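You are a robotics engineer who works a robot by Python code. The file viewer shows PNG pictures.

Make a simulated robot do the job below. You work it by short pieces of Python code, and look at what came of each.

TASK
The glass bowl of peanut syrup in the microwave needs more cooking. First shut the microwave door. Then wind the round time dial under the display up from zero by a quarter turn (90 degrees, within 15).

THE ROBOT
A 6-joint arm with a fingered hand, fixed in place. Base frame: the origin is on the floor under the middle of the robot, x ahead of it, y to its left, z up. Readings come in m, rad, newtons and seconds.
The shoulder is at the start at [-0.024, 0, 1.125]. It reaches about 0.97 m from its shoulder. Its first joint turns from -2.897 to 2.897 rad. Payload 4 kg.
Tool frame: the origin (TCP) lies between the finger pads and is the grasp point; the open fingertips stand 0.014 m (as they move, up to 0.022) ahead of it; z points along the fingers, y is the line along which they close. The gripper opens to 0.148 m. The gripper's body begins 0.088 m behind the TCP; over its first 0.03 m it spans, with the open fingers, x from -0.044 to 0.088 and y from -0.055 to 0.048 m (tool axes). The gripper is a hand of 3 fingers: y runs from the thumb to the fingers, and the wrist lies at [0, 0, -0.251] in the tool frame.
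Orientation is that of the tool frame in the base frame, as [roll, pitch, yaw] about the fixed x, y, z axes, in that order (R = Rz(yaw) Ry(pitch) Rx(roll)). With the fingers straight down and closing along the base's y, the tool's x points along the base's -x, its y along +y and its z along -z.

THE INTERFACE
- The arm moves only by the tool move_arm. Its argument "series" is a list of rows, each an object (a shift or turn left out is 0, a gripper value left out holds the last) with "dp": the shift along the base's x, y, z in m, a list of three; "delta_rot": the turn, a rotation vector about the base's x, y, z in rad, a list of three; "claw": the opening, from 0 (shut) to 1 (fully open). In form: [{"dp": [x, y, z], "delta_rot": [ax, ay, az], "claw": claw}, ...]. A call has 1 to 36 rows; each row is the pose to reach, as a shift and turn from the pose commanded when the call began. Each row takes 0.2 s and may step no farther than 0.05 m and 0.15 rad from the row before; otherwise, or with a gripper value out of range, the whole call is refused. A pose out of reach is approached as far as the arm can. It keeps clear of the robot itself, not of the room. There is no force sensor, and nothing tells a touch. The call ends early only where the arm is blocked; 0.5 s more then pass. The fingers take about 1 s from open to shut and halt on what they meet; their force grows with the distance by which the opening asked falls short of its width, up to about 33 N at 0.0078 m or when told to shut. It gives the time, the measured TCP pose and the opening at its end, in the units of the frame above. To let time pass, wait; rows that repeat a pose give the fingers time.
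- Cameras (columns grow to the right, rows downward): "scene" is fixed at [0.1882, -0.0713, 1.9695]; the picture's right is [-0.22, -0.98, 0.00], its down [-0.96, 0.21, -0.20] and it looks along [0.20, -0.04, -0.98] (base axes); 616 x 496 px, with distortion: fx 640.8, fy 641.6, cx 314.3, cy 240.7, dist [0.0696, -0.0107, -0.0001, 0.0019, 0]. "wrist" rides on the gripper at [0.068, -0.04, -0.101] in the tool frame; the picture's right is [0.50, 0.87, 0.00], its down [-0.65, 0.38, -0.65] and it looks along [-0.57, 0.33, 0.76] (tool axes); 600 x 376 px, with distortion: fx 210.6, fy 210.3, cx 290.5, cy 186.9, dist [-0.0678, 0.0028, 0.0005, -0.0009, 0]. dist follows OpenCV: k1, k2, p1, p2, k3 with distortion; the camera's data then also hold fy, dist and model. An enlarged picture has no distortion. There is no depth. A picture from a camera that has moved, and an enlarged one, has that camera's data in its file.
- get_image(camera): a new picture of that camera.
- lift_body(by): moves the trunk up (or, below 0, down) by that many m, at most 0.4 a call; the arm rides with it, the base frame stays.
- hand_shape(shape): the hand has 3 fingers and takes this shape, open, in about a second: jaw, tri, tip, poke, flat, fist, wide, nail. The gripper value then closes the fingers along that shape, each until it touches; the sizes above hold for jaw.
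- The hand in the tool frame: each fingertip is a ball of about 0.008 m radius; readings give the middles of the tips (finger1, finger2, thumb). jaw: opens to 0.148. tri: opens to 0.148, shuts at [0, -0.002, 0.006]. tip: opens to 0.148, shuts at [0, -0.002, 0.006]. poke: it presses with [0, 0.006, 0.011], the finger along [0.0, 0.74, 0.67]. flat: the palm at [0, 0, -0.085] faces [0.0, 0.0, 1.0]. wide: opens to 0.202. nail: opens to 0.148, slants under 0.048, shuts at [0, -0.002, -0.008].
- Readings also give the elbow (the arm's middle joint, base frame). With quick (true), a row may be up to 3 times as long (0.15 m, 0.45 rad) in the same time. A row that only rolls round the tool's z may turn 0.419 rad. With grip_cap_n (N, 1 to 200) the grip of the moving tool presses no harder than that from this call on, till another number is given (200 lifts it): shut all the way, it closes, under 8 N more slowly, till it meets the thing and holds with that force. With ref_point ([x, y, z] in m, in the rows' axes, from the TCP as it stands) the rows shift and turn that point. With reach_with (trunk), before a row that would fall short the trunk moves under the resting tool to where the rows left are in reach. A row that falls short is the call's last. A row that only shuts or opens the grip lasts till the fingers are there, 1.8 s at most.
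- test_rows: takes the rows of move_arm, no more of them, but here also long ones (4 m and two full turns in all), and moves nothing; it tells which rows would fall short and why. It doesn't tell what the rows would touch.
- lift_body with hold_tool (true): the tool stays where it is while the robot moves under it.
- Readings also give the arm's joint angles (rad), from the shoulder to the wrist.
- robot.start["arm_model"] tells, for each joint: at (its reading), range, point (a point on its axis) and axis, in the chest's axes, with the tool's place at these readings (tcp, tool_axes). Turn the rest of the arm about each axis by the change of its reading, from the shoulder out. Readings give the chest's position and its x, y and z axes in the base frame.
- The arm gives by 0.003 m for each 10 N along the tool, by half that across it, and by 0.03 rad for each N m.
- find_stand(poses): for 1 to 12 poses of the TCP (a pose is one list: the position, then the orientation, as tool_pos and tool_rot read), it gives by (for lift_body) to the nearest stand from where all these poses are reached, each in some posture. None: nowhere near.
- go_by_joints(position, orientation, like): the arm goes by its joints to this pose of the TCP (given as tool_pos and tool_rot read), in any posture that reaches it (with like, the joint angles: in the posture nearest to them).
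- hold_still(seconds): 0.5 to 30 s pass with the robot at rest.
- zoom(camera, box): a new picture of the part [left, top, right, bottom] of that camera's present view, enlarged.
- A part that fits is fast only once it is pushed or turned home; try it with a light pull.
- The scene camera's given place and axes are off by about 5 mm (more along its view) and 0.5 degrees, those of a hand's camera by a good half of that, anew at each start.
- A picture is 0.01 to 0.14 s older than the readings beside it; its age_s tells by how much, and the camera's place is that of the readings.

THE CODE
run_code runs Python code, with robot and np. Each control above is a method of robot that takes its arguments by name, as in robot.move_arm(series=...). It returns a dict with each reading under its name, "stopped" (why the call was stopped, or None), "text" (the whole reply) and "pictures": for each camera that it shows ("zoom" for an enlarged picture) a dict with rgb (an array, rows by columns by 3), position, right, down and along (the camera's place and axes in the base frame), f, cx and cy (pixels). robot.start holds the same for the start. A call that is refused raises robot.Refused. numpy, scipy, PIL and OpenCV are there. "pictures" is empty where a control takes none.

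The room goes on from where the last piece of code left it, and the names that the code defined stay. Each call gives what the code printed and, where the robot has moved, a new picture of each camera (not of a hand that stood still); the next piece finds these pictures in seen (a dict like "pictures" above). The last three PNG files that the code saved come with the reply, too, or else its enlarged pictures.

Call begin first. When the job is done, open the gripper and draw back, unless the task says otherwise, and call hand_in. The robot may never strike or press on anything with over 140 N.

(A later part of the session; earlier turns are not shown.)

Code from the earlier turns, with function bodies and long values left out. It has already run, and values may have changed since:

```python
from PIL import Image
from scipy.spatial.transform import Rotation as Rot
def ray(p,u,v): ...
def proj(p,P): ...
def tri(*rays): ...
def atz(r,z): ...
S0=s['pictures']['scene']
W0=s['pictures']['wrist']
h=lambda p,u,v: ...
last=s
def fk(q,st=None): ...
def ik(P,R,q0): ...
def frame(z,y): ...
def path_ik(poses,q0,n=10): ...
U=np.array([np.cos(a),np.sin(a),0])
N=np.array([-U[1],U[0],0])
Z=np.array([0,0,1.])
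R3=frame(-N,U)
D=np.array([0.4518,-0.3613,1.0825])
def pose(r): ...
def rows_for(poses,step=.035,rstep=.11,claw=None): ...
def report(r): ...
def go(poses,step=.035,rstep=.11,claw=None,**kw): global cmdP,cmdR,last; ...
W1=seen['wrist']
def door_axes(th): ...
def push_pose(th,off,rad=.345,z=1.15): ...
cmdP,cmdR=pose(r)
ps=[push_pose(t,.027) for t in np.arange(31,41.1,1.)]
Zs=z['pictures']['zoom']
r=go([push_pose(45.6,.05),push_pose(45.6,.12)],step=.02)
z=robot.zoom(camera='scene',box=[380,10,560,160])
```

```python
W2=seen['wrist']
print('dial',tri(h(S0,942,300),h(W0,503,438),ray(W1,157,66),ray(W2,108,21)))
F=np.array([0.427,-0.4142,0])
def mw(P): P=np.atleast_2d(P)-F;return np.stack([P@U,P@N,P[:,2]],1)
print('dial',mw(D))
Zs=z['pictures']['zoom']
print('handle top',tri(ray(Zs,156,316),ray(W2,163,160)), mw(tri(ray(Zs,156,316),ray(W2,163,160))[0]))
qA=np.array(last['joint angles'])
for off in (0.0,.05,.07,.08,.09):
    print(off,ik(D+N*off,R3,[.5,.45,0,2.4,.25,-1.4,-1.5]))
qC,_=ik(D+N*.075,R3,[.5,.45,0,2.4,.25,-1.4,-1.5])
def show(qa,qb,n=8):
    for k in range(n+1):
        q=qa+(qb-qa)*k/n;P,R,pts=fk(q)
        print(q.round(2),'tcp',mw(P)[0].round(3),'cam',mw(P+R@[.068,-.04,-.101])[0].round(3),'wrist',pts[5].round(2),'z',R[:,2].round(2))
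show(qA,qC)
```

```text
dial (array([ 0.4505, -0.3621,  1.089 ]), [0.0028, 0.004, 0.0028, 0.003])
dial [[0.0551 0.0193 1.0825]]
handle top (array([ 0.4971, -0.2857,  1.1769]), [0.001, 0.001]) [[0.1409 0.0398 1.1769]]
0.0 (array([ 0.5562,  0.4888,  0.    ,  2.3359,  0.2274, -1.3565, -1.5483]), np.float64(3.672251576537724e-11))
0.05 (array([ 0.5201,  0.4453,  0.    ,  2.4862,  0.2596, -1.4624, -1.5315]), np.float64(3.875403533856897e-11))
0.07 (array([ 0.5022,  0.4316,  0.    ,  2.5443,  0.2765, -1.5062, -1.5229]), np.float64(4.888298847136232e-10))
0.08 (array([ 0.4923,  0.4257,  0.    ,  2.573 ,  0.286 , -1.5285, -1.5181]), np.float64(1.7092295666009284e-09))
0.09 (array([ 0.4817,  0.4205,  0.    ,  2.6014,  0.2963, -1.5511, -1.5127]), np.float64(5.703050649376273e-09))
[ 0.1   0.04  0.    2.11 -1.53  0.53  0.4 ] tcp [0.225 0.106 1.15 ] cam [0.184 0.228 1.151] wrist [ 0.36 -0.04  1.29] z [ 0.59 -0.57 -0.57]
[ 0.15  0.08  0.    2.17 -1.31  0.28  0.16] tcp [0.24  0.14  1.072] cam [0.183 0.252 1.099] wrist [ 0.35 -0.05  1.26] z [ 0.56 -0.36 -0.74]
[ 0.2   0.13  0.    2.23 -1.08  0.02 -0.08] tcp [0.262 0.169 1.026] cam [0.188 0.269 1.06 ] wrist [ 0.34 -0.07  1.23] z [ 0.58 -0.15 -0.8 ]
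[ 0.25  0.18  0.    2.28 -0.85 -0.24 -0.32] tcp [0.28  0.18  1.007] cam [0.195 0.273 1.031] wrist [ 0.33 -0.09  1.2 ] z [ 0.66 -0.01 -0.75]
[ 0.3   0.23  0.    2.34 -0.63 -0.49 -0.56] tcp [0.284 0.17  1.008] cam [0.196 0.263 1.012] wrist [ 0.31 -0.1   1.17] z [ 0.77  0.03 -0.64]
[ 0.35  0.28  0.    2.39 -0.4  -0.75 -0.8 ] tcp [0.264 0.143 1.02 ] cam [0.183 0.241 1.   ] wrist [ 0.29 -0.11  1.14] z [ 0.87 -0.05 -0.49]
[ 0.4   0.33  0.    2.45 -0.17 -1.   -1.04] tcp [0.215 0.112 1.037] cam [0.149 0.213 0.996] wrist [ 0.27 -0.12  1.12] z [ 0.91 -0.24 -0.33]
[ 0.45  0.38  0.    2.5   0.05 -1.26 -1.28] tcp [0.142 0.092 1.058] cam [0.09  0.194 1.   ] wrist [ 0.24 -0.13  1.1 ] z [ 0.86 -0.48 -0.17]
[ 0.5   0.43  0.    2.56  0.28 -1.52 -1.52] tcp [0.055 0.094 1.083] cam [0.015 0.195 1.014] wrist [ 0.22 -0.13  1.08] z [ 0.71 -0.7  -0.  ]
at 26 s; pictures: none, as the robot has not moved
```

```python
qB=np.array([0.38,0.22,0,2.42,-0.35,-0.9,-0.9])
qC,_=ik(D+N*.07,R3,[.5,.45,0,2.4,.25,-1.4,-1.5])
show(qA,qB,6);show(qB,qC,6)
ps=[fk(qA+(qB-qA)*k/20)[:2] for k in range(1,21)]
t=robot.test_rows(series=rows_for(ps))['text'];print(t)
if t.startswith('every'): r=go(ps)
```

```text
[ 0.1   0.04  0.    2.11 -1.53  0.53  0.4 ] tcp [0.225 0.106 1.15 ] cam [0.184 0.228 1.151] wrist [ 0.36 -0.04  1.29] z [ 0.59 -0.57 -0.57]
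[ 0.15  0.07  0.    2.16 -1.34  0.29  0.18] tcp [0.24  0.136 1.085] cam [0.183 0.249 1.109] wrist [ 0.35 -0.05  1.27] z [ 0.58 -0.38 -0.72]
[ 0.19  0.1   0.    2.22 -1.14  0.05 -0.04] tcp [0.26  0.163 1.047] cam [0.188 0.264 1.077] wrist [ 0.34 -0.07  1.24] z [ 0.6  -0.19 -0.78]
[ 0.24  0.13  0.    2.27 -0.94 -0.18 -0.25] tcp [0.28  0.177 1.032] cam [0.195 0.27  1.055] wrist [ 0.33 -0.08  1.22] z [ 0.67 -0.03 -0.74]
[ 0.29  0.16  0.    2.32 -0.74 -0.42 -0.47] tcp [0.291 0.173 1.037] cam [0.2   0.263 1.041] wrist [ 0.31 -0.1   1.2 ] z [ 0.77  0.04 -0.64]
[ 0.33  0.19  0.    2.37 -0.55 -0.66 -0.68] tcp [0.284 0.154 1.054] cam [0.196 0.246 1.035] wrist [ 0.3  -0.11  1.18] z [ 0.87  0.02 -0.49]
[ 0.38  0.22  0.    2.42 -0.35 -0.9  -0.9 ] tcp [0.255 0.127 1.079] cam [0.178 0.22  1.036] wrist [ 0.28 -0.12  1.16] z [ 0.94 -0.1  -0.32]
[ 0.38  0.22  0.    2.42 -0.35 -0.9  -0.9 ] tcp [0.255 0.127 1.079] cam [0.178 0.22  1.036] wrist [ 0.28 -0.12  1.16] z [ 0.94 -0.1  -0.32]
[ 0.4   0.26  0.    2.44 -0.25 -1.   -1.  ] tcp [0.231 0.113 1.079] cam [0.161 0.208 1.029] wrist [ 0.27 -0.12  1.14] z [ 0.95 -0.19 -0.26]
[ 0.42  0.29  0.    2.46 -0.14 -1.1  -1.11] tcp [0.203 0.101 1.079] cam [0.139 0.198 1.023] wrist [ 0.26 -0.13  1.13] z [ 0.93 -0.29 -0.21]
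[ 0.44  0.33  0.    2.48 -0.04 -1.2  -1.21] tcp [0.17  0.092 1.079] cam [0.113 0.19  1.019] wrist [ 0.25 -0.13  1.12] z [ 0.91 -0.4  -0.16]
[ 0.46  0.36  0.    2.5   0.07 -1.3  -1.32] tcp [0.133 0.086 1.079] cam [0.083 0.185 1.015] wrist [ 0.24 -0.13  1.11] z [ 0.86 -0.5  -0.1 ]
[ 0.48  0.4   0.    2.52  0.17 -1.41 -1.42] tcp [0.095 0.085 1.08 ] cam [0.05  0.185 1.014] wrist [ 0.23 -0.14  1.09] z [ 0.79 -0.61 -0.05]
[ 0.5   0.43  0.    2.54  0.28 -1.51 -1.52] tcp [0.055 0.089 1.083] cam [0.015 0.19  1.014] wrist [ 0.22 -0.14  1.08] z [ 0.71 -0.7  -0.  ]
every row is in reach
fingertips at the last pose, as now bent (base frame): [[0.519, -0.141, 1.071], [0.522, -0.147, 1.08], [0.518, -0.152, 1.072]]
t 30.5 stopped None pos [ 0.5144 -0.1451  1.0785] err [-0.0003 -0.0024 -0.0001] roterr [-0.004  0.004  0.   ] w 0.0003 q [0.382, 0.22, 0.0, 2.419, -0.353, -0.897, -0.902] elbow [0.1327, -0.0426, 1.4643]
at 30 s; pictures: scene, wrist
```

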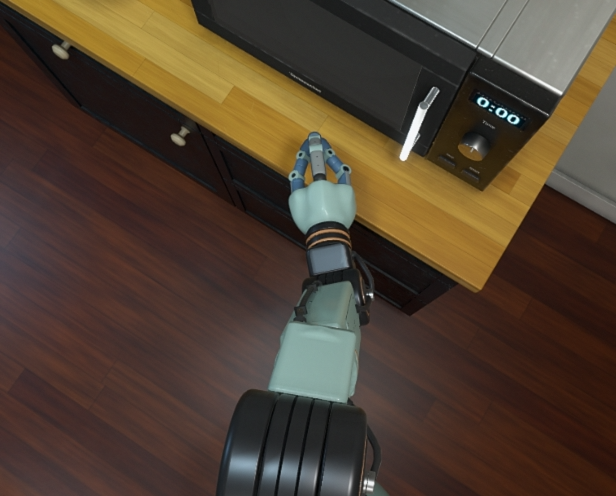

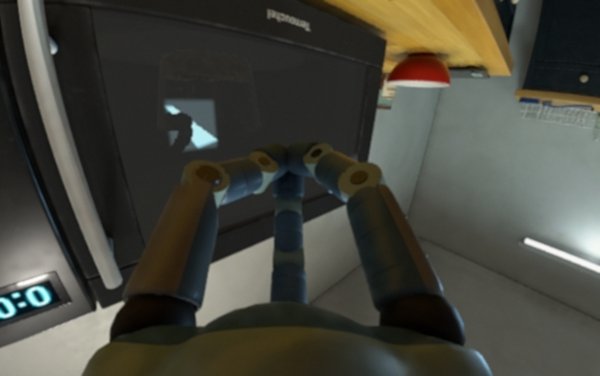

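```python
ps=[fk(qB+(qC-qB)*k/14)[:2] for k in range(1,14)]+[(D+N*.07,R3)]
t=robot.test_rows(series=rows_for(ps))['text'];print(t)
if t.startswith('every'): r=go(ps)
for c in (.15,.3,.4,.5):
    r=robot.move_arm(series=[{'claw':c}]*4);last=r
    print(c,r['gripper_width'],r['fingertips'])
```

```text
every row is in reach
fingertips at the last pose, as now bent (base frame): [[0.407, -0.318, 1.075], [0.407, -0.318, 1.086], [0.4, -0.324, 1.081]]
t 33.7 stopped None pos [ 0.4012 -0.3151  1.0798] err [-0.0006 -0.0028 -0.0027] roterr [-0.001  0.001  0.002] w 0.0003 q [0.511, 0.436, 0.0, 2.543, 0.267, -1.508, -1.524] elbow [0.1854, -0.0958, 1.423]
0.15 0.0219 [[0.0168, 0.0096, 0.0063], [-0.0166, 0.01, 0.0063], [0.0003, -0.0189, 0.0059]]
0.3 0.0434 [[0.025, 0.0146, 0.0061], [-0.0264, 0.0156, 0.0055], [-0.0006, -0.0297, 0.0057]]
0.4 0.0583 [[0.0325, 0.019, 0.0062], [-0.0317, 0.0188, 0.0063], [0.0001, -0.0379, 0.006]]
0.5 0.073 [[0.0384, 0.0218, 0.0062], [-0.0387, 0.0239, 0.0061], [0.0001, -0.0454, 0.0069]]
at 39 s; pictures: scene, wrist
```

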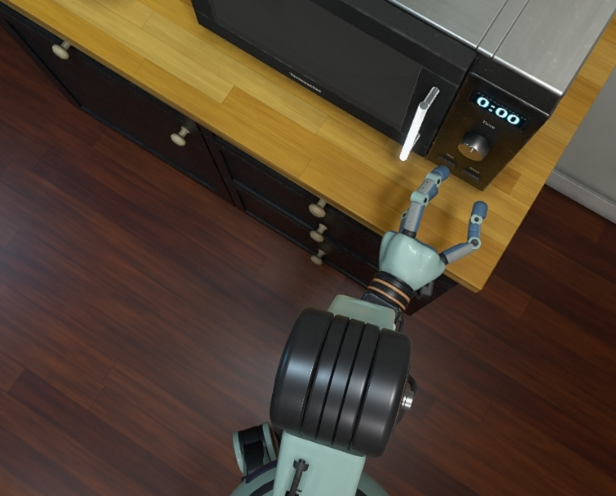

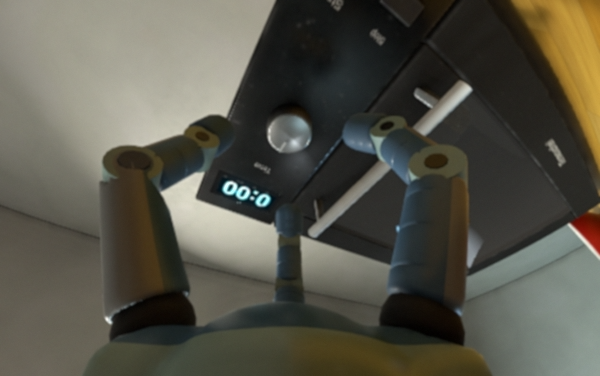

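```python
z=robot.zoom(camera='wrist',box=[240,95,340,165]);Zw=z['pictures']['zoom'];Image.fromarray(Zw['rgb']).save('z0.png')
z=robot.zoom(camera='scene',box=[420,110,525,195]);Zs=z['pictures']['zoom'];Image.fromarray(Zs['rgb']).save('z1.png')
z=robot.zoom(camera='scene',box=[370,130,510,290]);Zs2=z['pictures']['zoom'];Image.fromarray(Zs2['rgb']).save('z2.png')
W3=seen['wrist']
P,R=pose(last)
tips=(R@np.array(last['fingertips']).T).T+P
print(proj(Zs2,tips),proj(Zw,D),proj(Zs,D))
print(proj(W3,tips))
```

```text
[[284.3329 176.0807]
 [310.9346 123.4603]
 [427.554  225.1286]] [[303.5733 194.5038]] [[298.946 234.068]]
[[357.697  138.1773]
 [292.2659 217.6305]
 [221.325  136.8696]]
at 39 s; pictures: z0.png, z1.png, z2.png
```

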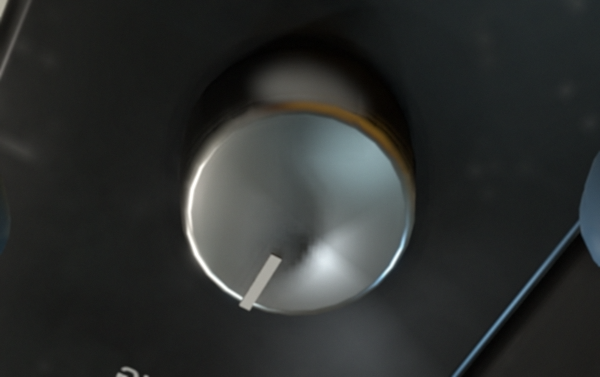

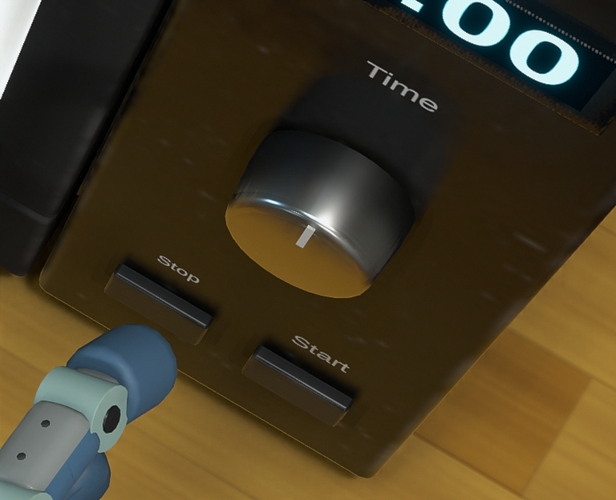

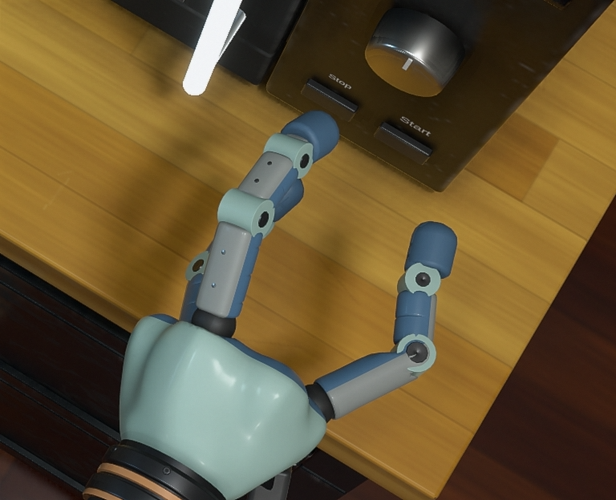

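```python
print('outer',tri(ray(Zw,245,308),ray(Zs,311,227)),'inner',tri(ray(Zw,277,256),ray(Zs,301,246)))
Rz=lambda d:Rot.from_rotvec([0,0,np.radians(d)]).as_matrix()
views=[(Zw,pose(last))];sviews=[(Zs2,pose(last),last['fingertips'])]
ims=[Zw['rgb']]
for d in (100,-50):
    ps=[(cmdP,R3@Rz(d))]
    t=robot.test_rows(series=rows_for(ps,rstep=.14))['text'];print(t)
    if not t.startswith('every'): break
    r=go(ps,rstep=.14)
    robot.hold_still(seconds=.5)
    zz=robot.zoom(camera='wrist',box=[240,95,340,165])['pictures']['zoom'];views.append((zz,pose(r)))
    Image.fromarray(zz['rgb']).save(f'w{d}.png')
    zz=robot.zoom(camera='scene',box=[370,130,510,290])['pictures']['zoom'];sviews.append((zz,pose(r),r['fingertips']))
Image.fromarray(np.hstack([v[0]['rgb'] for v in sviews[1:]])).save('sv.png')
```

```text
outer (array([ 0.4472, -0.3573,  1.103 ]), [0.0007, 0.0007]) inner (array([ 0.4465, -0.3573,  1.0914]), [0.0009, 0.0009])
every row is in reach
fingertips at the last pose, as now bent (base frame): [[0.429, -0.294, 1.11], [0.375, -0.349, 1.097], [0.411, -0.314, 1.037]]
t 42.5 stopped None pos [ 0.4018 -0.3134  1.081 ] err [ 0.     -0.0011 -0.0015] roterr [-0.002  0.003 -0.004] w 0.0732 q [0.504, 0.433, 0.0, 2.541, 0.279, -1.503, 0.218] elbow [0.1846, -0.0929, 1.4217]
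every row is in reach
fingertips at the last pose, as now bent (base frame): [[0.394, -0.33, 1.039], [0.436, -0.287, 1.089], [0.385, -0.34, 1.116]]
t 47.1 stopped None pos [ 0.4013 -0.3143  1.0819] err [-0.0005 -0.002  -0.0006] roterr [-0.006  0.001  0.008] w 0.0732 q [0.513, 0.436, 0.0, 2.543, 0.26, -1.513, -2.398] elbow [0.1839, -0.0955, 1.4244]
at 48 s; pictures: scene, wrist, w100.png, w-50.png, sv.png
```

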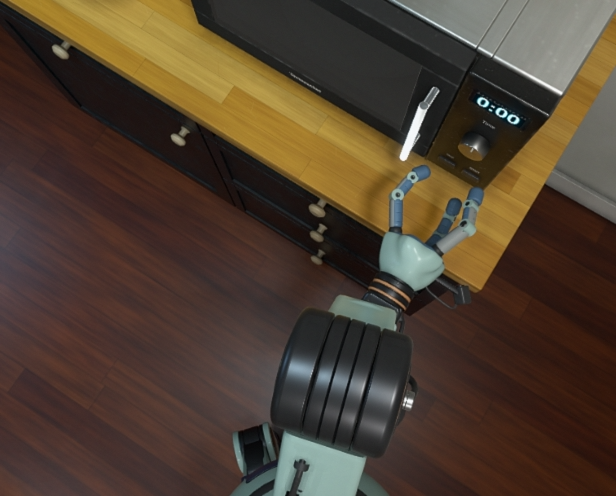

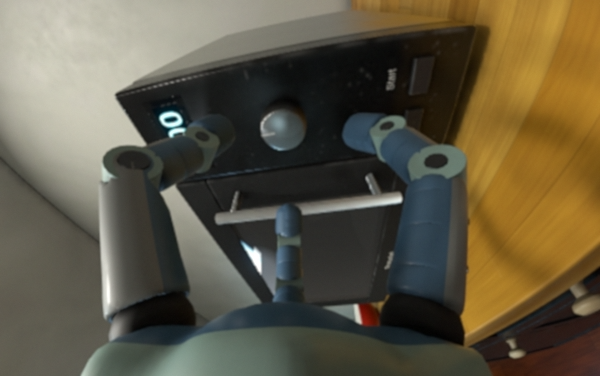

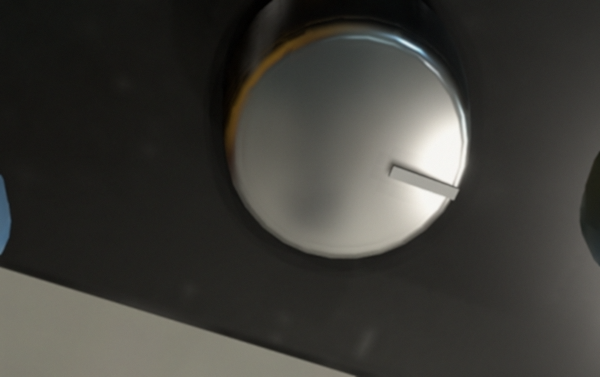

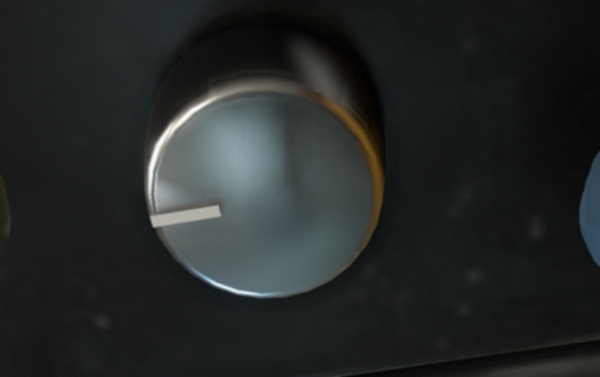

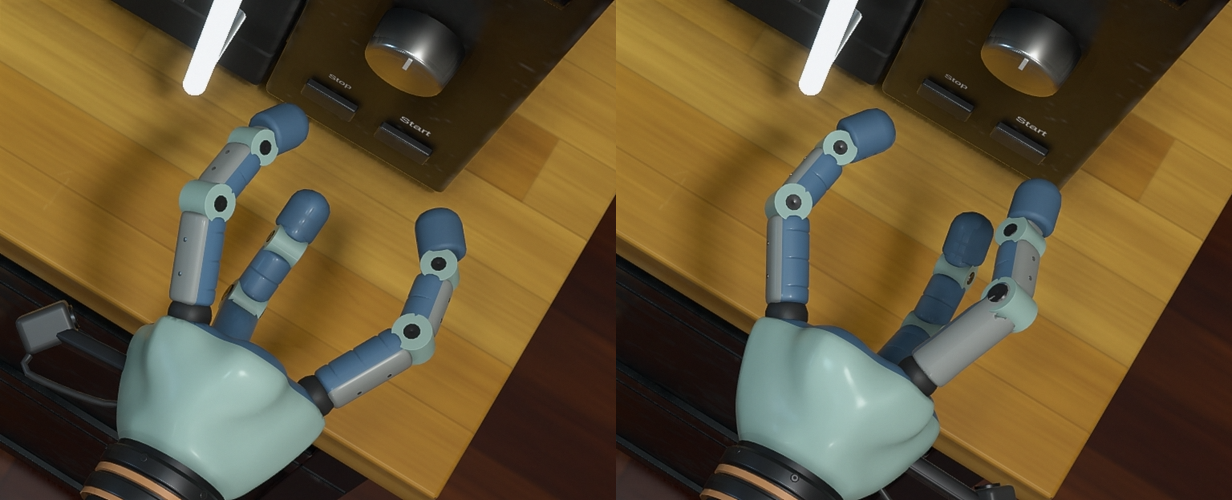

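```python
V=[v[0] for v in views]
for n,px in [('outer',[(245,308),(456,194),(151,221)]),('inner',[(277,256),(391,171),(220,211)]),('center',[(300,211),(348,146),(265,193)])]:
    p,e=tri(*[ray(v,*a) for v,a in zip(V,px)]);print(n,p,e,mw(p))
for (zz,(P,R),ft) in sviews:
    print(proj(zz,(R@np.array(ft).T).T+P).round(0).tolist())
def atn(r,n):
    o,d=r;return o+d*(n-(o-F)@N)/(d@N)
for n in (.02,.025,.03):
    print(n,[mw(atn(ray(V[0],*a),n))[0].round(4).tolist() for a in [(183,210),(415,210),(300,315)]])
# dial depth in the scene zoom: along the left silhouette
print(mw(atz(ray(Zs,226,213),1.085)),mw(atz(ray(Zs,262,140),1.085)),mw(atz(ray(Zs,368,287),1.085)),mw(atz(ray(Zs,415,218),1.085)))
```

```text
outer [ 0.4548 -0.3607  1.1075] [0.0002, 0.001, 0.0012] [[0.0577 0.0175 1.1075]]
inner [ 0.4547 -0.3606  1.0955] [0.0004, 0.0009, 0.0011] [[0.0577 0.0177 1.0955]]
center [ 0.4575 -0.3633  1.0879] [0.0003, 0.0008, 0.0011] [[0.0577 0.0138 1.0879]]
[[284.0, 176.0], [311.0, 123.0], [428.0, 225.0]]
[[284.0, 118.0], [427.0, 213.0], [305.0, 193.0]]
[[351.0, 216.0], [257.0, 122.0], [415.0, 185.0]]
0.02 [[0.0391, 0.02, 1.0946], [0.0723, 0.02, 1.0753], [0.066, 0.02, 1.1023]]
0.025 [[0.0383, 0.025, 1.0922], [0.0706, 0.025, 1.0734], [0.0644, 0.025, 1.0997]]
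0.03 [[0.0376, 0.03, 1.0897], [0.0689, 0.03, 1.0716], [0.0629, 0.03, 1.097]]
[[0.0731 0.0251 1.085 ]] [[0.0749 0.0039 1.085 ]] [[0.0342 0.0234 1.085 ]] [[0.033  0.0017 1.085 ]]
at 48 s; pictures: none, as the robot has not moved
```

```python
def dial_pose(n,roll,du=0,dz=0): return F+U*(.0577+du)+N*n+Z*(1.087+dz), R3@Rz(roll)
r=go([dial_pose(.085,-45)],claw=.39)
r=go([dial_pose(.04,-45)],step=.012)
r=robot.hold_still(seconds=.5);last=r;report(r);print(mw(r['tool_pos']),r['fingertips'])
def look(tag=''):
    zs=robot.zoom(camera='scene',box=[405,85,545,200])['pictures']['zoom'];Image.fromarray(zs['rgb']).save(f's{tag}.png')
    zw=robot.zoom(camera='wrist',box=[200,100,380,240])['pictures']['zoom'];Image.fromarray(zw['rgb']).save(f'w{tag}.png')
    return zs,zw
zs,zw=look()
print(proj(zw,F+U*.0577+N*.0177+Z*1.0955),proj(zw,F+U*.0577+N*.0177+Z*1.1075))
```

```text
t 48.3 stopped None pos [ 0.4062 -0.3164  1.0869] err [-0.0004 -0.0029 -0.0001] roterr [0.002 0.006 0.006] w 0.0599 q [0.51, 0.414, 0.0, 2.531, 0.265, -1.471, -2.316] elbow [0.1779, -0.091, 1.4288]
t 49.5 stopped None pos [ 0.4381 -0.3485  1.0872] err [-0.0007 -0.0035  0.0002] roterr [0.002 0.004 0.006] w 0.0568 q [0.545, 0.456, 0.0, 2.398, 0.232, -1.382, -2.332] elbow [0.187, -0.1051, 1.4197]
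t 50.0 stopped None pos [ 0.4379 -0.3485  1.0869] err [-0.0009 -0.0035 -0.0001] roterr [0.002 0.004 0.006] w 0.0568 q [0.545, 0.456, 0.0, 2.398, 0.232, -1.382, -2.332] elbow [0.187, -0.1051, 1.4197]
[[0.0546 0.0382 1.0869]] [[0.0324, 0.0177, 0.0063], [-0.0312, 0.0183, 0.0062], [-0.0005, -0.0372, 0.0066]]
[[265.9979 173.5879]] [[223.6254 183.1901]]
at 50 s; pictures: scene, wrist, s.png, w.png
```

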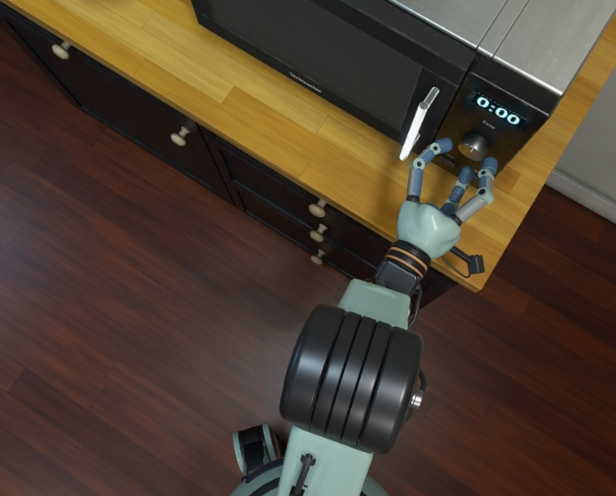

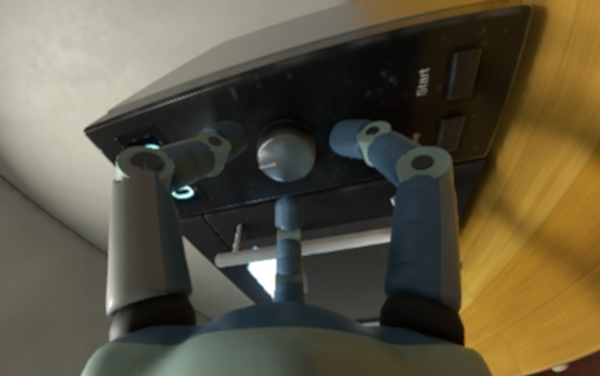

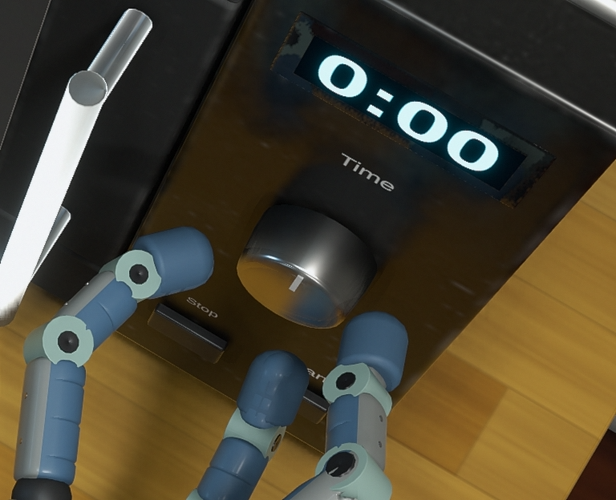

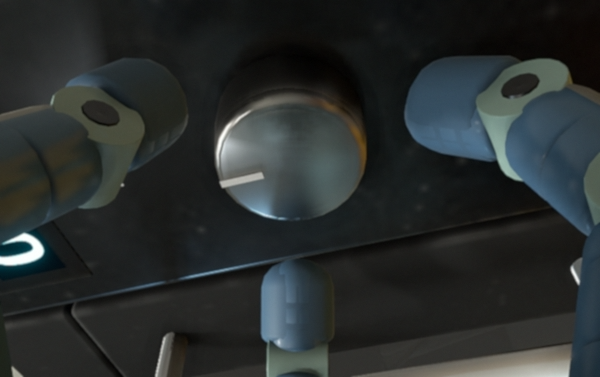

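```python
r=go([dial_pose(.04,-45,du=.0025),dial_pose(.0165,-45,du=.0025)],step=.006)
r=robot.hold_still(seconds=.5);last=r;report(r);print(mw(r['tool_pos']),r['fingertips'])
zs,zw=look()
```

```text
t 51.3 stopped None pos [ 0.4569 -0.3628  1.0871] err [-0.0004 -0.0032  0.0001] roterr [0.002 0.004 0.006] w 0.0568 q [0.553, 0.476, 0.0, 2.327, 0.225, -1.332, -2.34] elbow [0.1887, -0.1094, 1.4148]
t 51.8 stopped None pos [ 0.4568 -0.3628  1.0873] err [-0.0005 -0.0032  0.0003] roterr [0.002 0.004 0.006] w 0.0568 q [0.553, 0.476, 0.0, 2.327, 0.225, -1.332, -2.34] elbow [0.1891, -0.1082, 1.4164]
[[0.0576 0.0147 1.0873]] [[0.0323, 0.0181, 0.0062], [-0.0312, 0.0183, 0.0062], [-0.0005, -0.0372, 0.0066]]
at 52 s; pictures: scene, wrist, s.png, w.png
```

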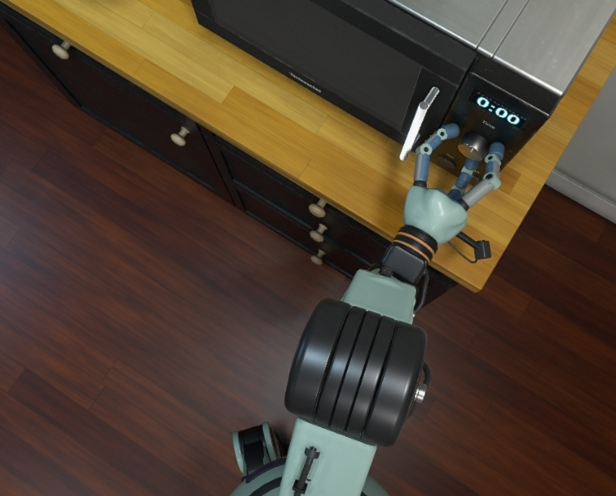

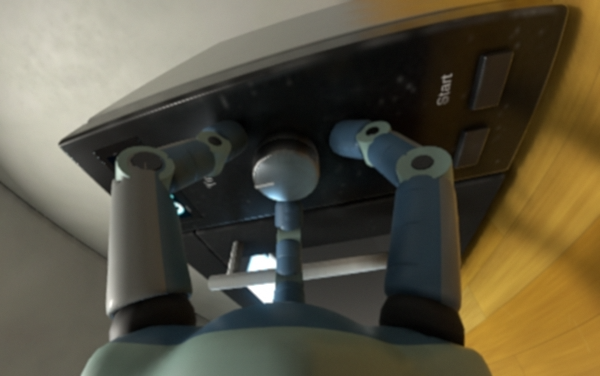

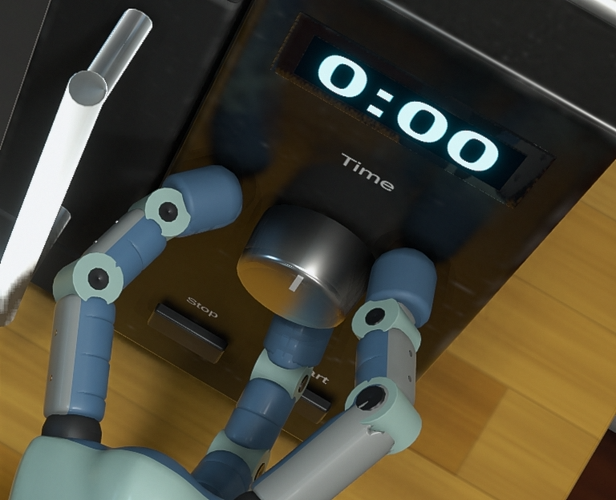

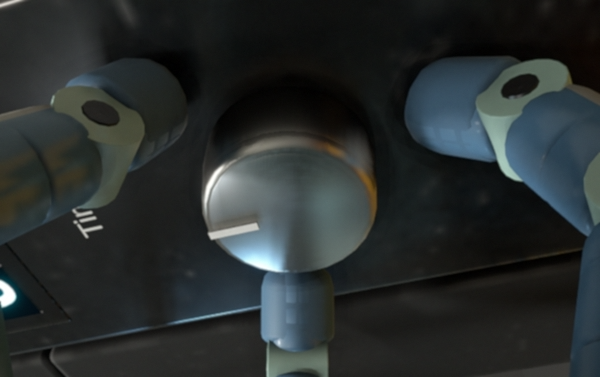

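```python
r=robot.move_arm(series=[{'claw':c} for c in (.35,.31,.28,.25,.2,.1,0,0,0,0)],grip_cap_n=10);last=r;report(r);print(mw(r['tool_pos']),r['fingertips'])
ft=np.array(r['fingertips']);print(np.linalg.norm(ft[:,:2],axis=1),ft.mean(0))
zs,zw=look()
```

```text
t 54.9 stopped None pos [ 0.4569 -0.3631  1.0872] err [-0.0004 -0.0035  0.0002] roterr [0.002 0.004 0.006] w 0.0403 q [0.553, 0.476, 0.0, 2.325, 0.225, -1.332, -2.34] elbow [0.1893, -0.1099, 1.4173]
[[0.0574 0.0144 1.0872]] [[0.0214, 0.0117, 0.0056], [-0.0223, 0.0124, 0.0043], [0.0001, -0.0274, 0.005]]
[0.0244 0.0255 0.0274] [-0.0003 -0.0011  0.005 ]
at 55 s; pictures: scene, wrist, s.png, w.png
```

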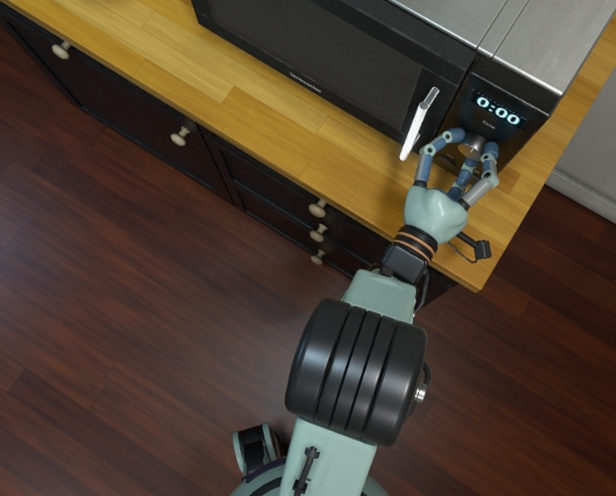

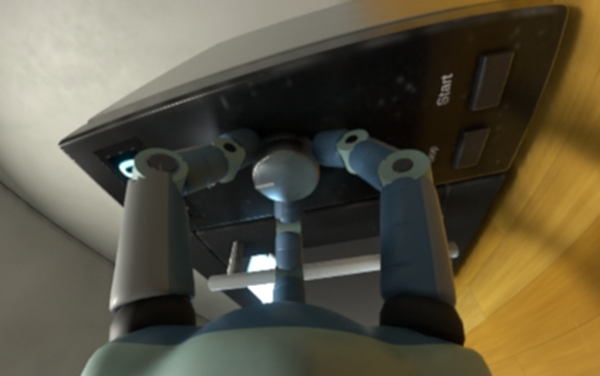

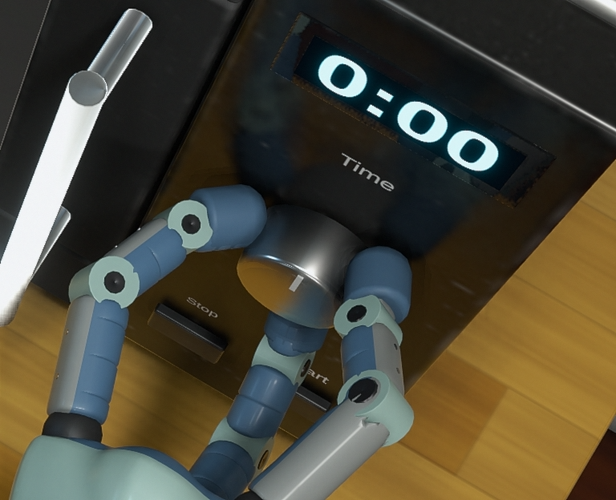

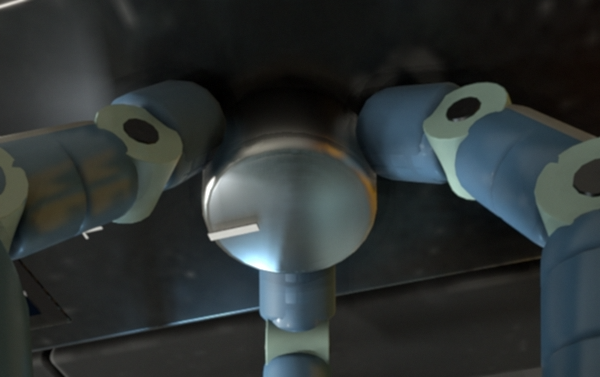

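```python
r=go([dial_pose(.0165,-30,du=.0025)],rstep=.06)
print(mw(r['tool_pos']),r['fingertips'])
zs,zw=look()
```

```text
t 56.3 stopped None pos [ 0.4573 -0.363   1.0868] err [-0.     -0.0034 -0.0002] roterr [-0.004 -0.002  0.006] w 0.0403 q [0.553, 0.485, 0.0, 2.323, 0.227, -1.344, -2.075] elbow [0.1943, -0.1099, 1.4113]
[[0.0578 0.0142 1.0868]] [[0.0199, 0.0121, 0.0055], [-0.0223, 0.0124, 0.0043], [0.0001, -0.0274, 0.005]]
at 56 s; pictures: scene, wrist, s.png, w.png
```

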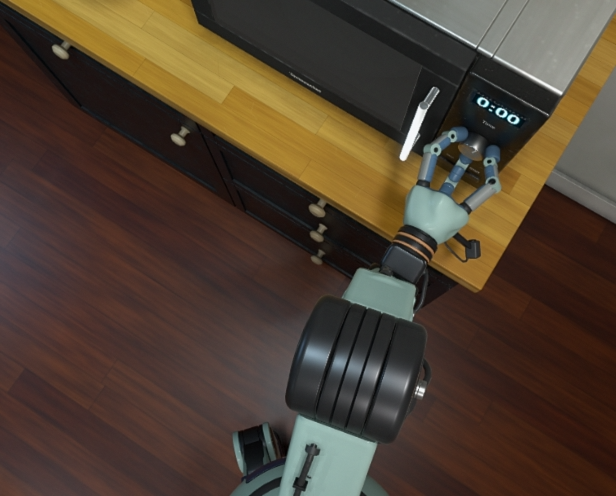

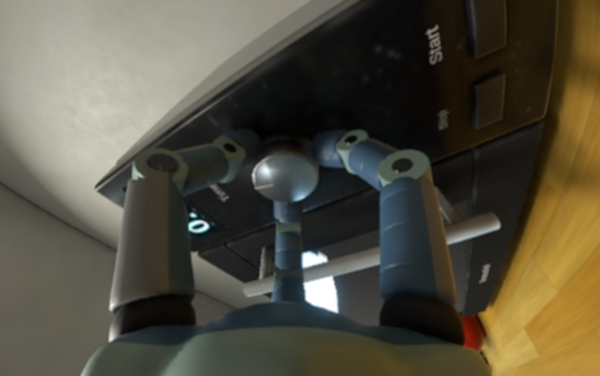

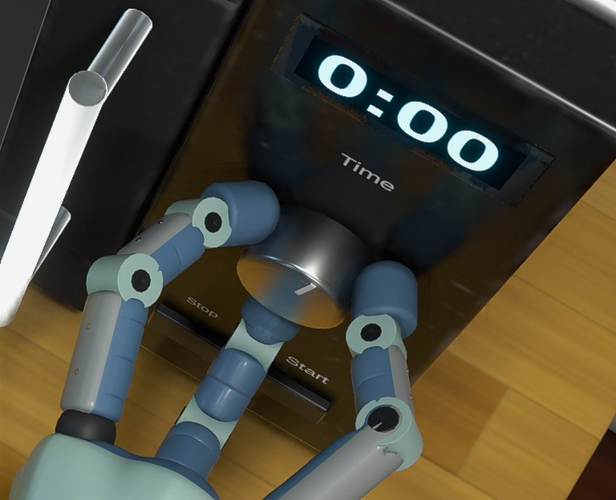

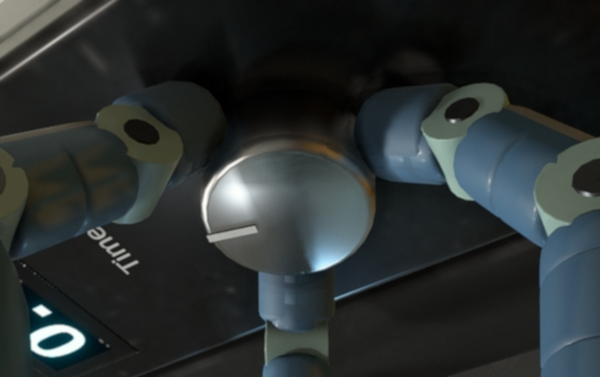

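```python
r=go([dial_pose(.0165,5,du=.0025)],rstep=.06)
print(mw(r['tool_pos']),r['fingertips'])
zs,zw=look()
```

```text
t 59.0 stopped None pos [ 0.4567 -0.3616  1.0861] err [-0.0006 -0.002  -0.0009] roterr [-0.001 -0.003  0.003] w 0.0399 q [0.552, 0.482, 0.0, 2.323, 0.23, -1.34, -1.466] elbow [0.1929, -0.1094, 1.4118]
[[0.0584 0.0156 1.0861]] [[0.0199, 0.0121, 0.0055], [-0.0223, 0.0124, 0.0043], [0.0001, -0.0274, 0.005]]
at 59 s; pictures: scene, wrist, s.png, w.png
```

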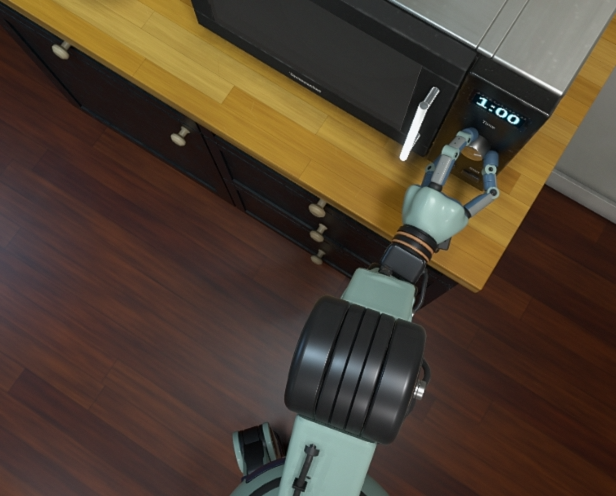

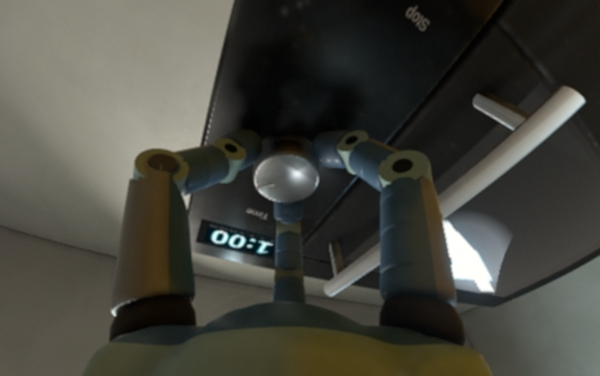

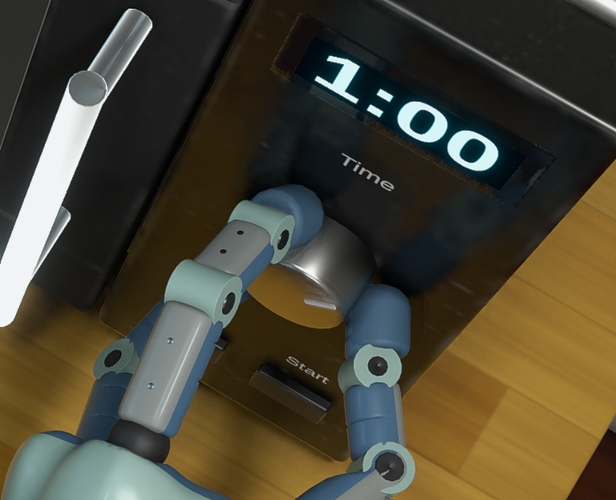

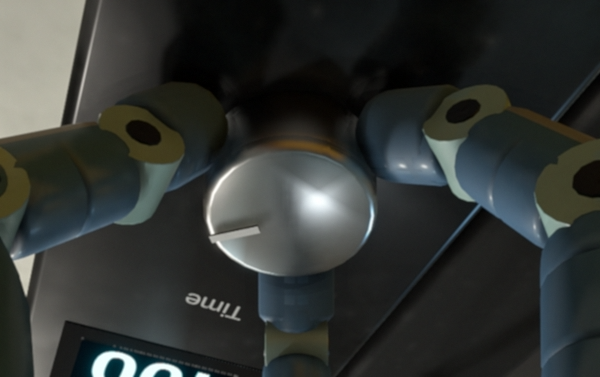

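```python
r=go([dial_pose(.0165,46,du=.0025)],rstep=.06)
print(mw(r['tool_pos']),r['fingertips'])
zs,zw=look()
```

```text
t 61.9 stopped None pos [ 0.4572 -0.3616  1.0863] err [-0.0001 -0.002  -0.0007] roterr [-0.002 -0.006 -0.   ] w 0.0391 q [0.55, 0.482, 0.0, 2.323, 0.236, -1.344, -0.75] elbow [0.1929, -0.1094, 1.4118]
[[0.0587 0.0152 1.0863]] [[0.0211, 0.0134, 0.005], [-0.0218, 0.0141, 0.0046], [0.0005, -0.0247, 0.0045]]
at 62 s; pictures: scene, wrist, s.png, w.png
```

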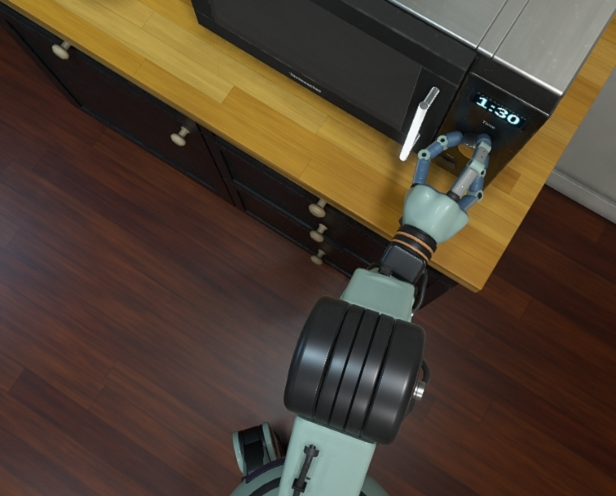

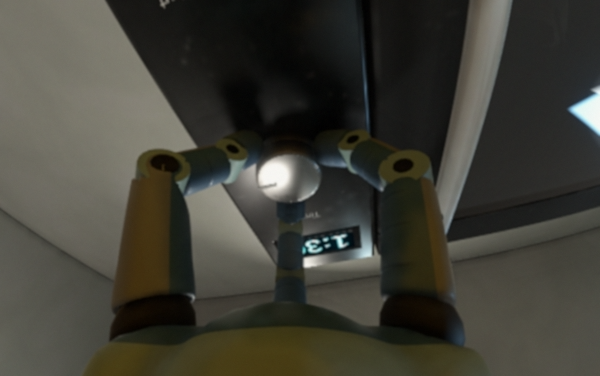

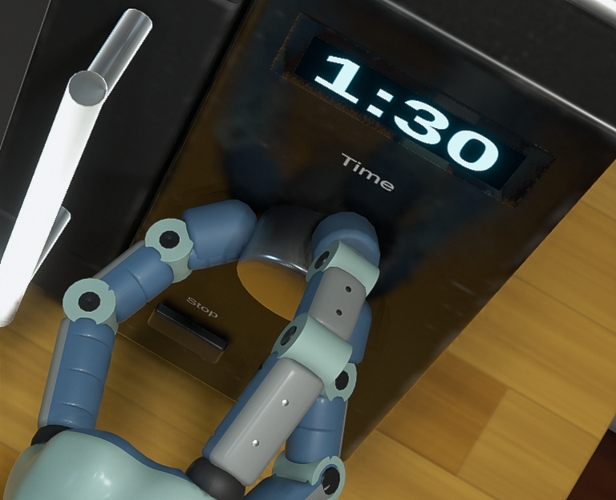

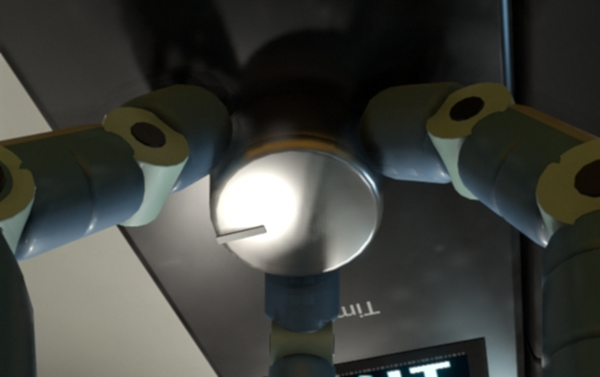

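```python
r=robot.move_arm(series=[{'claw':.39}]*7);last=r;print(r['gripper_width'],r['fingertips'])
assert r['gripper_width']>.052
r=go([dial_pose(.085,46,du=.0025)],step=.012)
r=robot.hold_still(seconds=1);last=r
zs=robot.zoom(camera='scene',box=[420,85,540,195])['pictures']['zoom'];Image.fromarray(zs['rgb']).save('s.png')
zw=robot.zoom(camera='wrist',box=[240,95,340,165])['pictures']['zoom'];Image.fromarray(zw['rgb']).save('w.png')
```

```text
0.0572 [[0.0321, 0.0199, 0.006], [-0.0324, 0.019, 0.0062], [0.0003, -0.0361, 0.0057]]
t 65.6 stopped None pos [ 0.4086 -0.3157  1.0872] err [ 0.0002 -0.004   0.0002] roterr [-0.004 -0.001 -0.001] w 0.0572 q [0.497, 0.422, 0.0, 2.527, 0.281, -1.484, -0.73] elbow [0.1821, -0.0903, 1.4281]
at 67 s; pictures: scene, wrist, s.png, w.png
```

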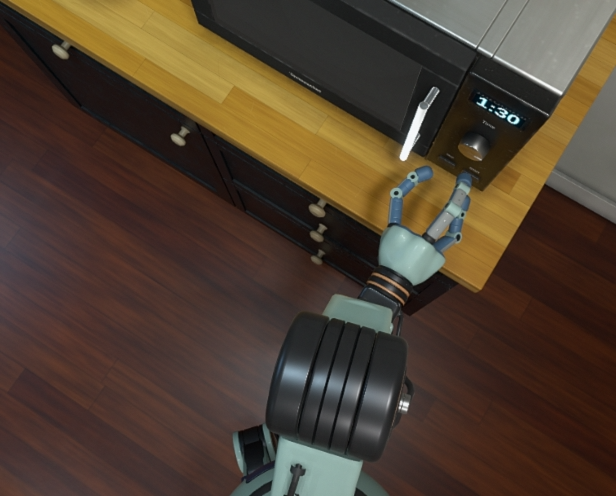

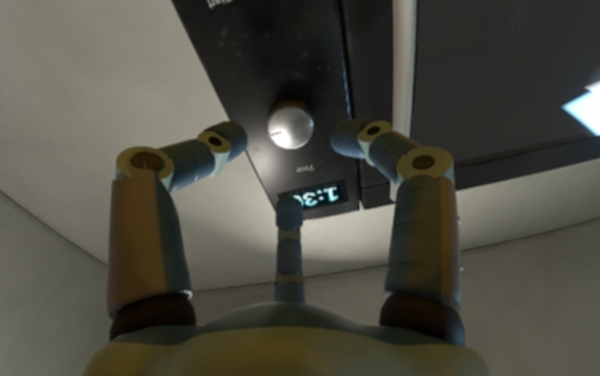

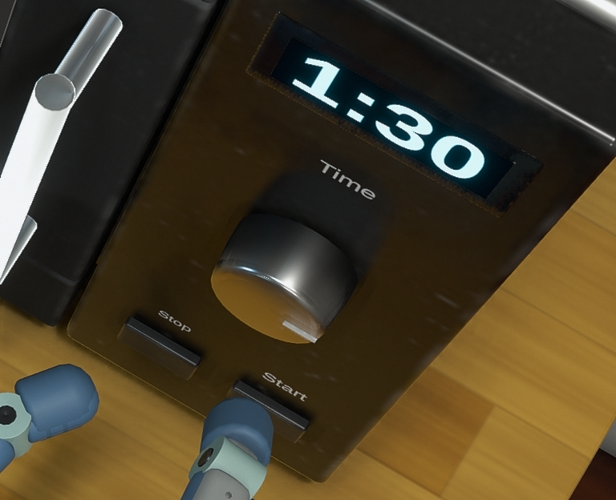

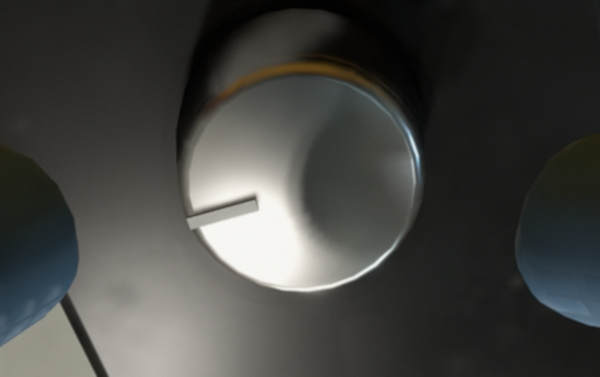

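```python
def ang(p,a,b,n=.0177):
    d=mw(atn(ray(p,*b),n))[0]-mw(atn(ray(p,*a),n))[0];return np.degrees(np.arctan2(-d[0],d[2]))
print('before',ang(V[0],(277,256),(245,308)),'after',ang(zw,(257,205),(189,224)))
Rend=frame(-N*.85-Z*.52,R3@Rz(46)[:,1])
ps=[(F+U*.04+N*.09+Z*1.16,cmdR),(F+U*.02+N*.16+Z*1.25,Rend)]
path_ik(ps,last['joint angles'])
t=robot.test_rows(series=rows_for(ps))['text'];print(t)
if t.startswith('every'):
    r=go(ps)
    r=robot.move_arm(series=[{'claw':1.0}]*6);print(r['gripper_width'])
    r=robot.hold_still(seconds=3);last=r
    zs=robot.zoom(camera='scene',box=[380,10,570,200])['pictures']['zoom'];Image.fromarray(zs['rgb']).save('s.png')
```

```text
before -0.6336542757064784 after 89.20593167448538
[ 0.391 -0.323  1.16 ] [ 0.57  0.16  0.    2.56  0.22 -1.25 -0.76] 0.0 elbow [ 0.1  -0.05  1.48] wrist [ 0.21 -0.15  1.16]
[ 0.327 -0.288  1.25 ] [ 0.71 -0.44  0.    2.34  3.   -0.12 -3.74] 0.0 elbow [-0.07  0.08  1.49] wrist [ 0.17 -0.14  1.38]
would fall short: row 4, 5, 7, 8, 9 (row 4: joint 3 at its end (1 is at the shoulder); short by 0.011 m and 0.052 rad; no clear posture reaches the last pose from here; it does with the tool turned by [-0.105, 0.087, -0.227] rad about the base axes; with reach_with the robot looks for a place from which the rows are in reach)
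fingertips at the last pose, as now bent (base frame): [[0.35, -0.265, 1.236], [0.337, -0.313, 1.276], [0.302, -0.305, 1.225]]
at 67 s; pictures: scene, wrist
```

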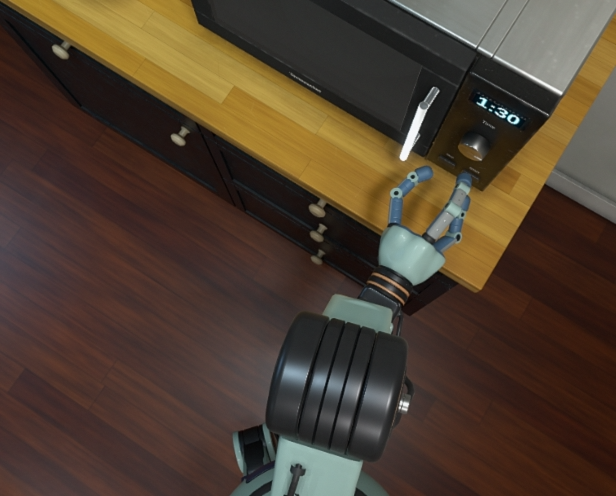

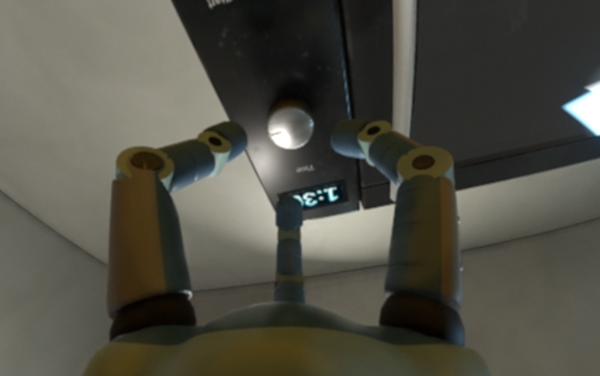

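```python
q0=np.array(last['joint angles']);q1=np.array([0.95,0.0,0,2.5,0.28,-0.7,-0.73])
show(q0,q1,6)
ps=[fk(q0+(q1-q0)*k/12)[:2] for k in range(1,13)]
t=robot.test_rows(series=rows_for(ps))['text'];print(t)
if t.startswith('every') and min(mw(p)[0,1] for p,_ in ps)>.08:
    r=go(ps)
    r=robot.move_arm(series=[{'claw':1.0}]*6);print(r['gripper_width'])
    r=robot.hold_still(seconds=3);last=r
    zs=robot.zoom(camera='scene',box=[380,10,570,200])['pictures']['zoom'];Image.fromarray(zs['rgb']).save('s.png')
```

```text
[ 0.5   0.42  0.    2.52  0.28 -1.48 -0.73] tcp [0.057 0.083 1.087] cam [0.079 0.184 1.01 ] wrist [ 0.23 -0.14  1.09] z [ 0.71 -0.7   0.  ]
[ 0.57  0.35  0.    2.52  0.28 -1.35 -0.73] tcp [0.02  0.076 1.096] cam [0.05  0.178 1.025] wrist [ 0.22 -0.16  1.11] z [ 0.66 -0.75 -0.05]
[ 0.65  0.28  0.    2.52  0.28 -1.22 -0.73] tcp [-0.017  0.073  1.106] cam [0.022 0.177 1.041] wrist [ 0.21 -0.18  1.13] z [ 0.6  -0.79 -0.1 ]
[ 0.72  0.21  0.    2.51  0.28 -1.09 -0.73] tcp [-0.053  0.076  1.117] cam [-0.006  0.179  1.058] wrist [ 0.2  -0.19  1.15] z [ 0.55 -0.82 -0.15]
[ 0.8   0.14  0.    2.51  0.28 -0.96 -0.73] tcp [-0.087  0.083  1.128] cam [-0.032  0.186  1.075] wrist [ 0.18 -0.21  1.18] z [ 0.49 -0.85 -0.2 ]
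[ 0.87  0.07  0.    2.5   0.28 -0.83 -0.73] tcp [-0.12   0.095  1.139] cam [-0.056  0.196  1.092] wrist [ 0.17 -0.22  1.2 ] z [ 0.43 -0.87 -0.25]
[ 0.95  0.    0.    2.5   0.28 -0.7  -0.73] tcp [-0.149  0.11   1.15 ] cam [-0.078  0.209  1.109] wrist [ 0.15 -0.22  1.22] z [ 0.37 -0.88 -0.29]
every row is in reach
fingertips at the last pose, as now bent (base frame): [[0.279, -0.436, 1.142], [0.237, -0.466, 1.18], [0.221, -0.453, 1.121]]
at 67 s; pictures: scene, wrist
```

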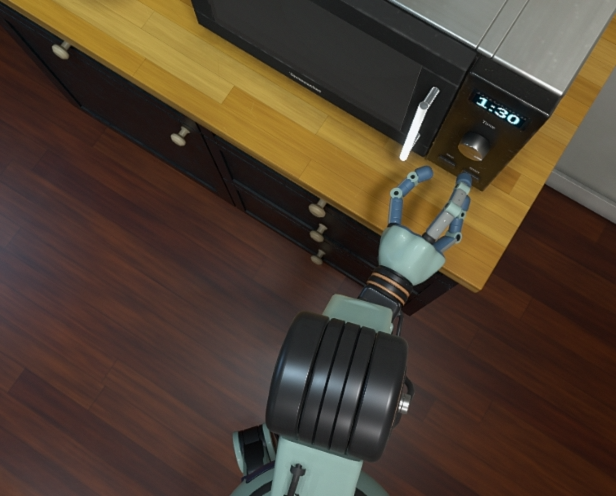

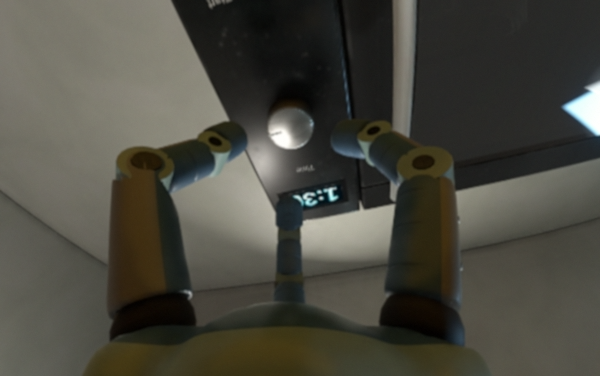

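```python
r=go(ps)
r=robot.move_arm(series=[{'claw':1.0}]*6);print(r['gripper_width'])
r=robot.hold_still(seconds=3);last=r
zs=robot.zoom(camera='scene',box=[380,10,570,200])['pictures']['zoom'];Image.fromarray(zs['rgb']).save('s.png')
```

```text
t 69.4 stopped None pos [ 0.2434 -0.4457  1.1498] err [-0.0007 -0.0019 -0.0005] roterr [-0.005  0.     0.005] w 0.0572 q [0.958, 0.005, 0.0, 2.503, 0.26, -0.709, -0.719] elbow [0.0485, -0.032, 1.4951]
0.1475
at 75 s; pictures: scene, wrist, s.png
```

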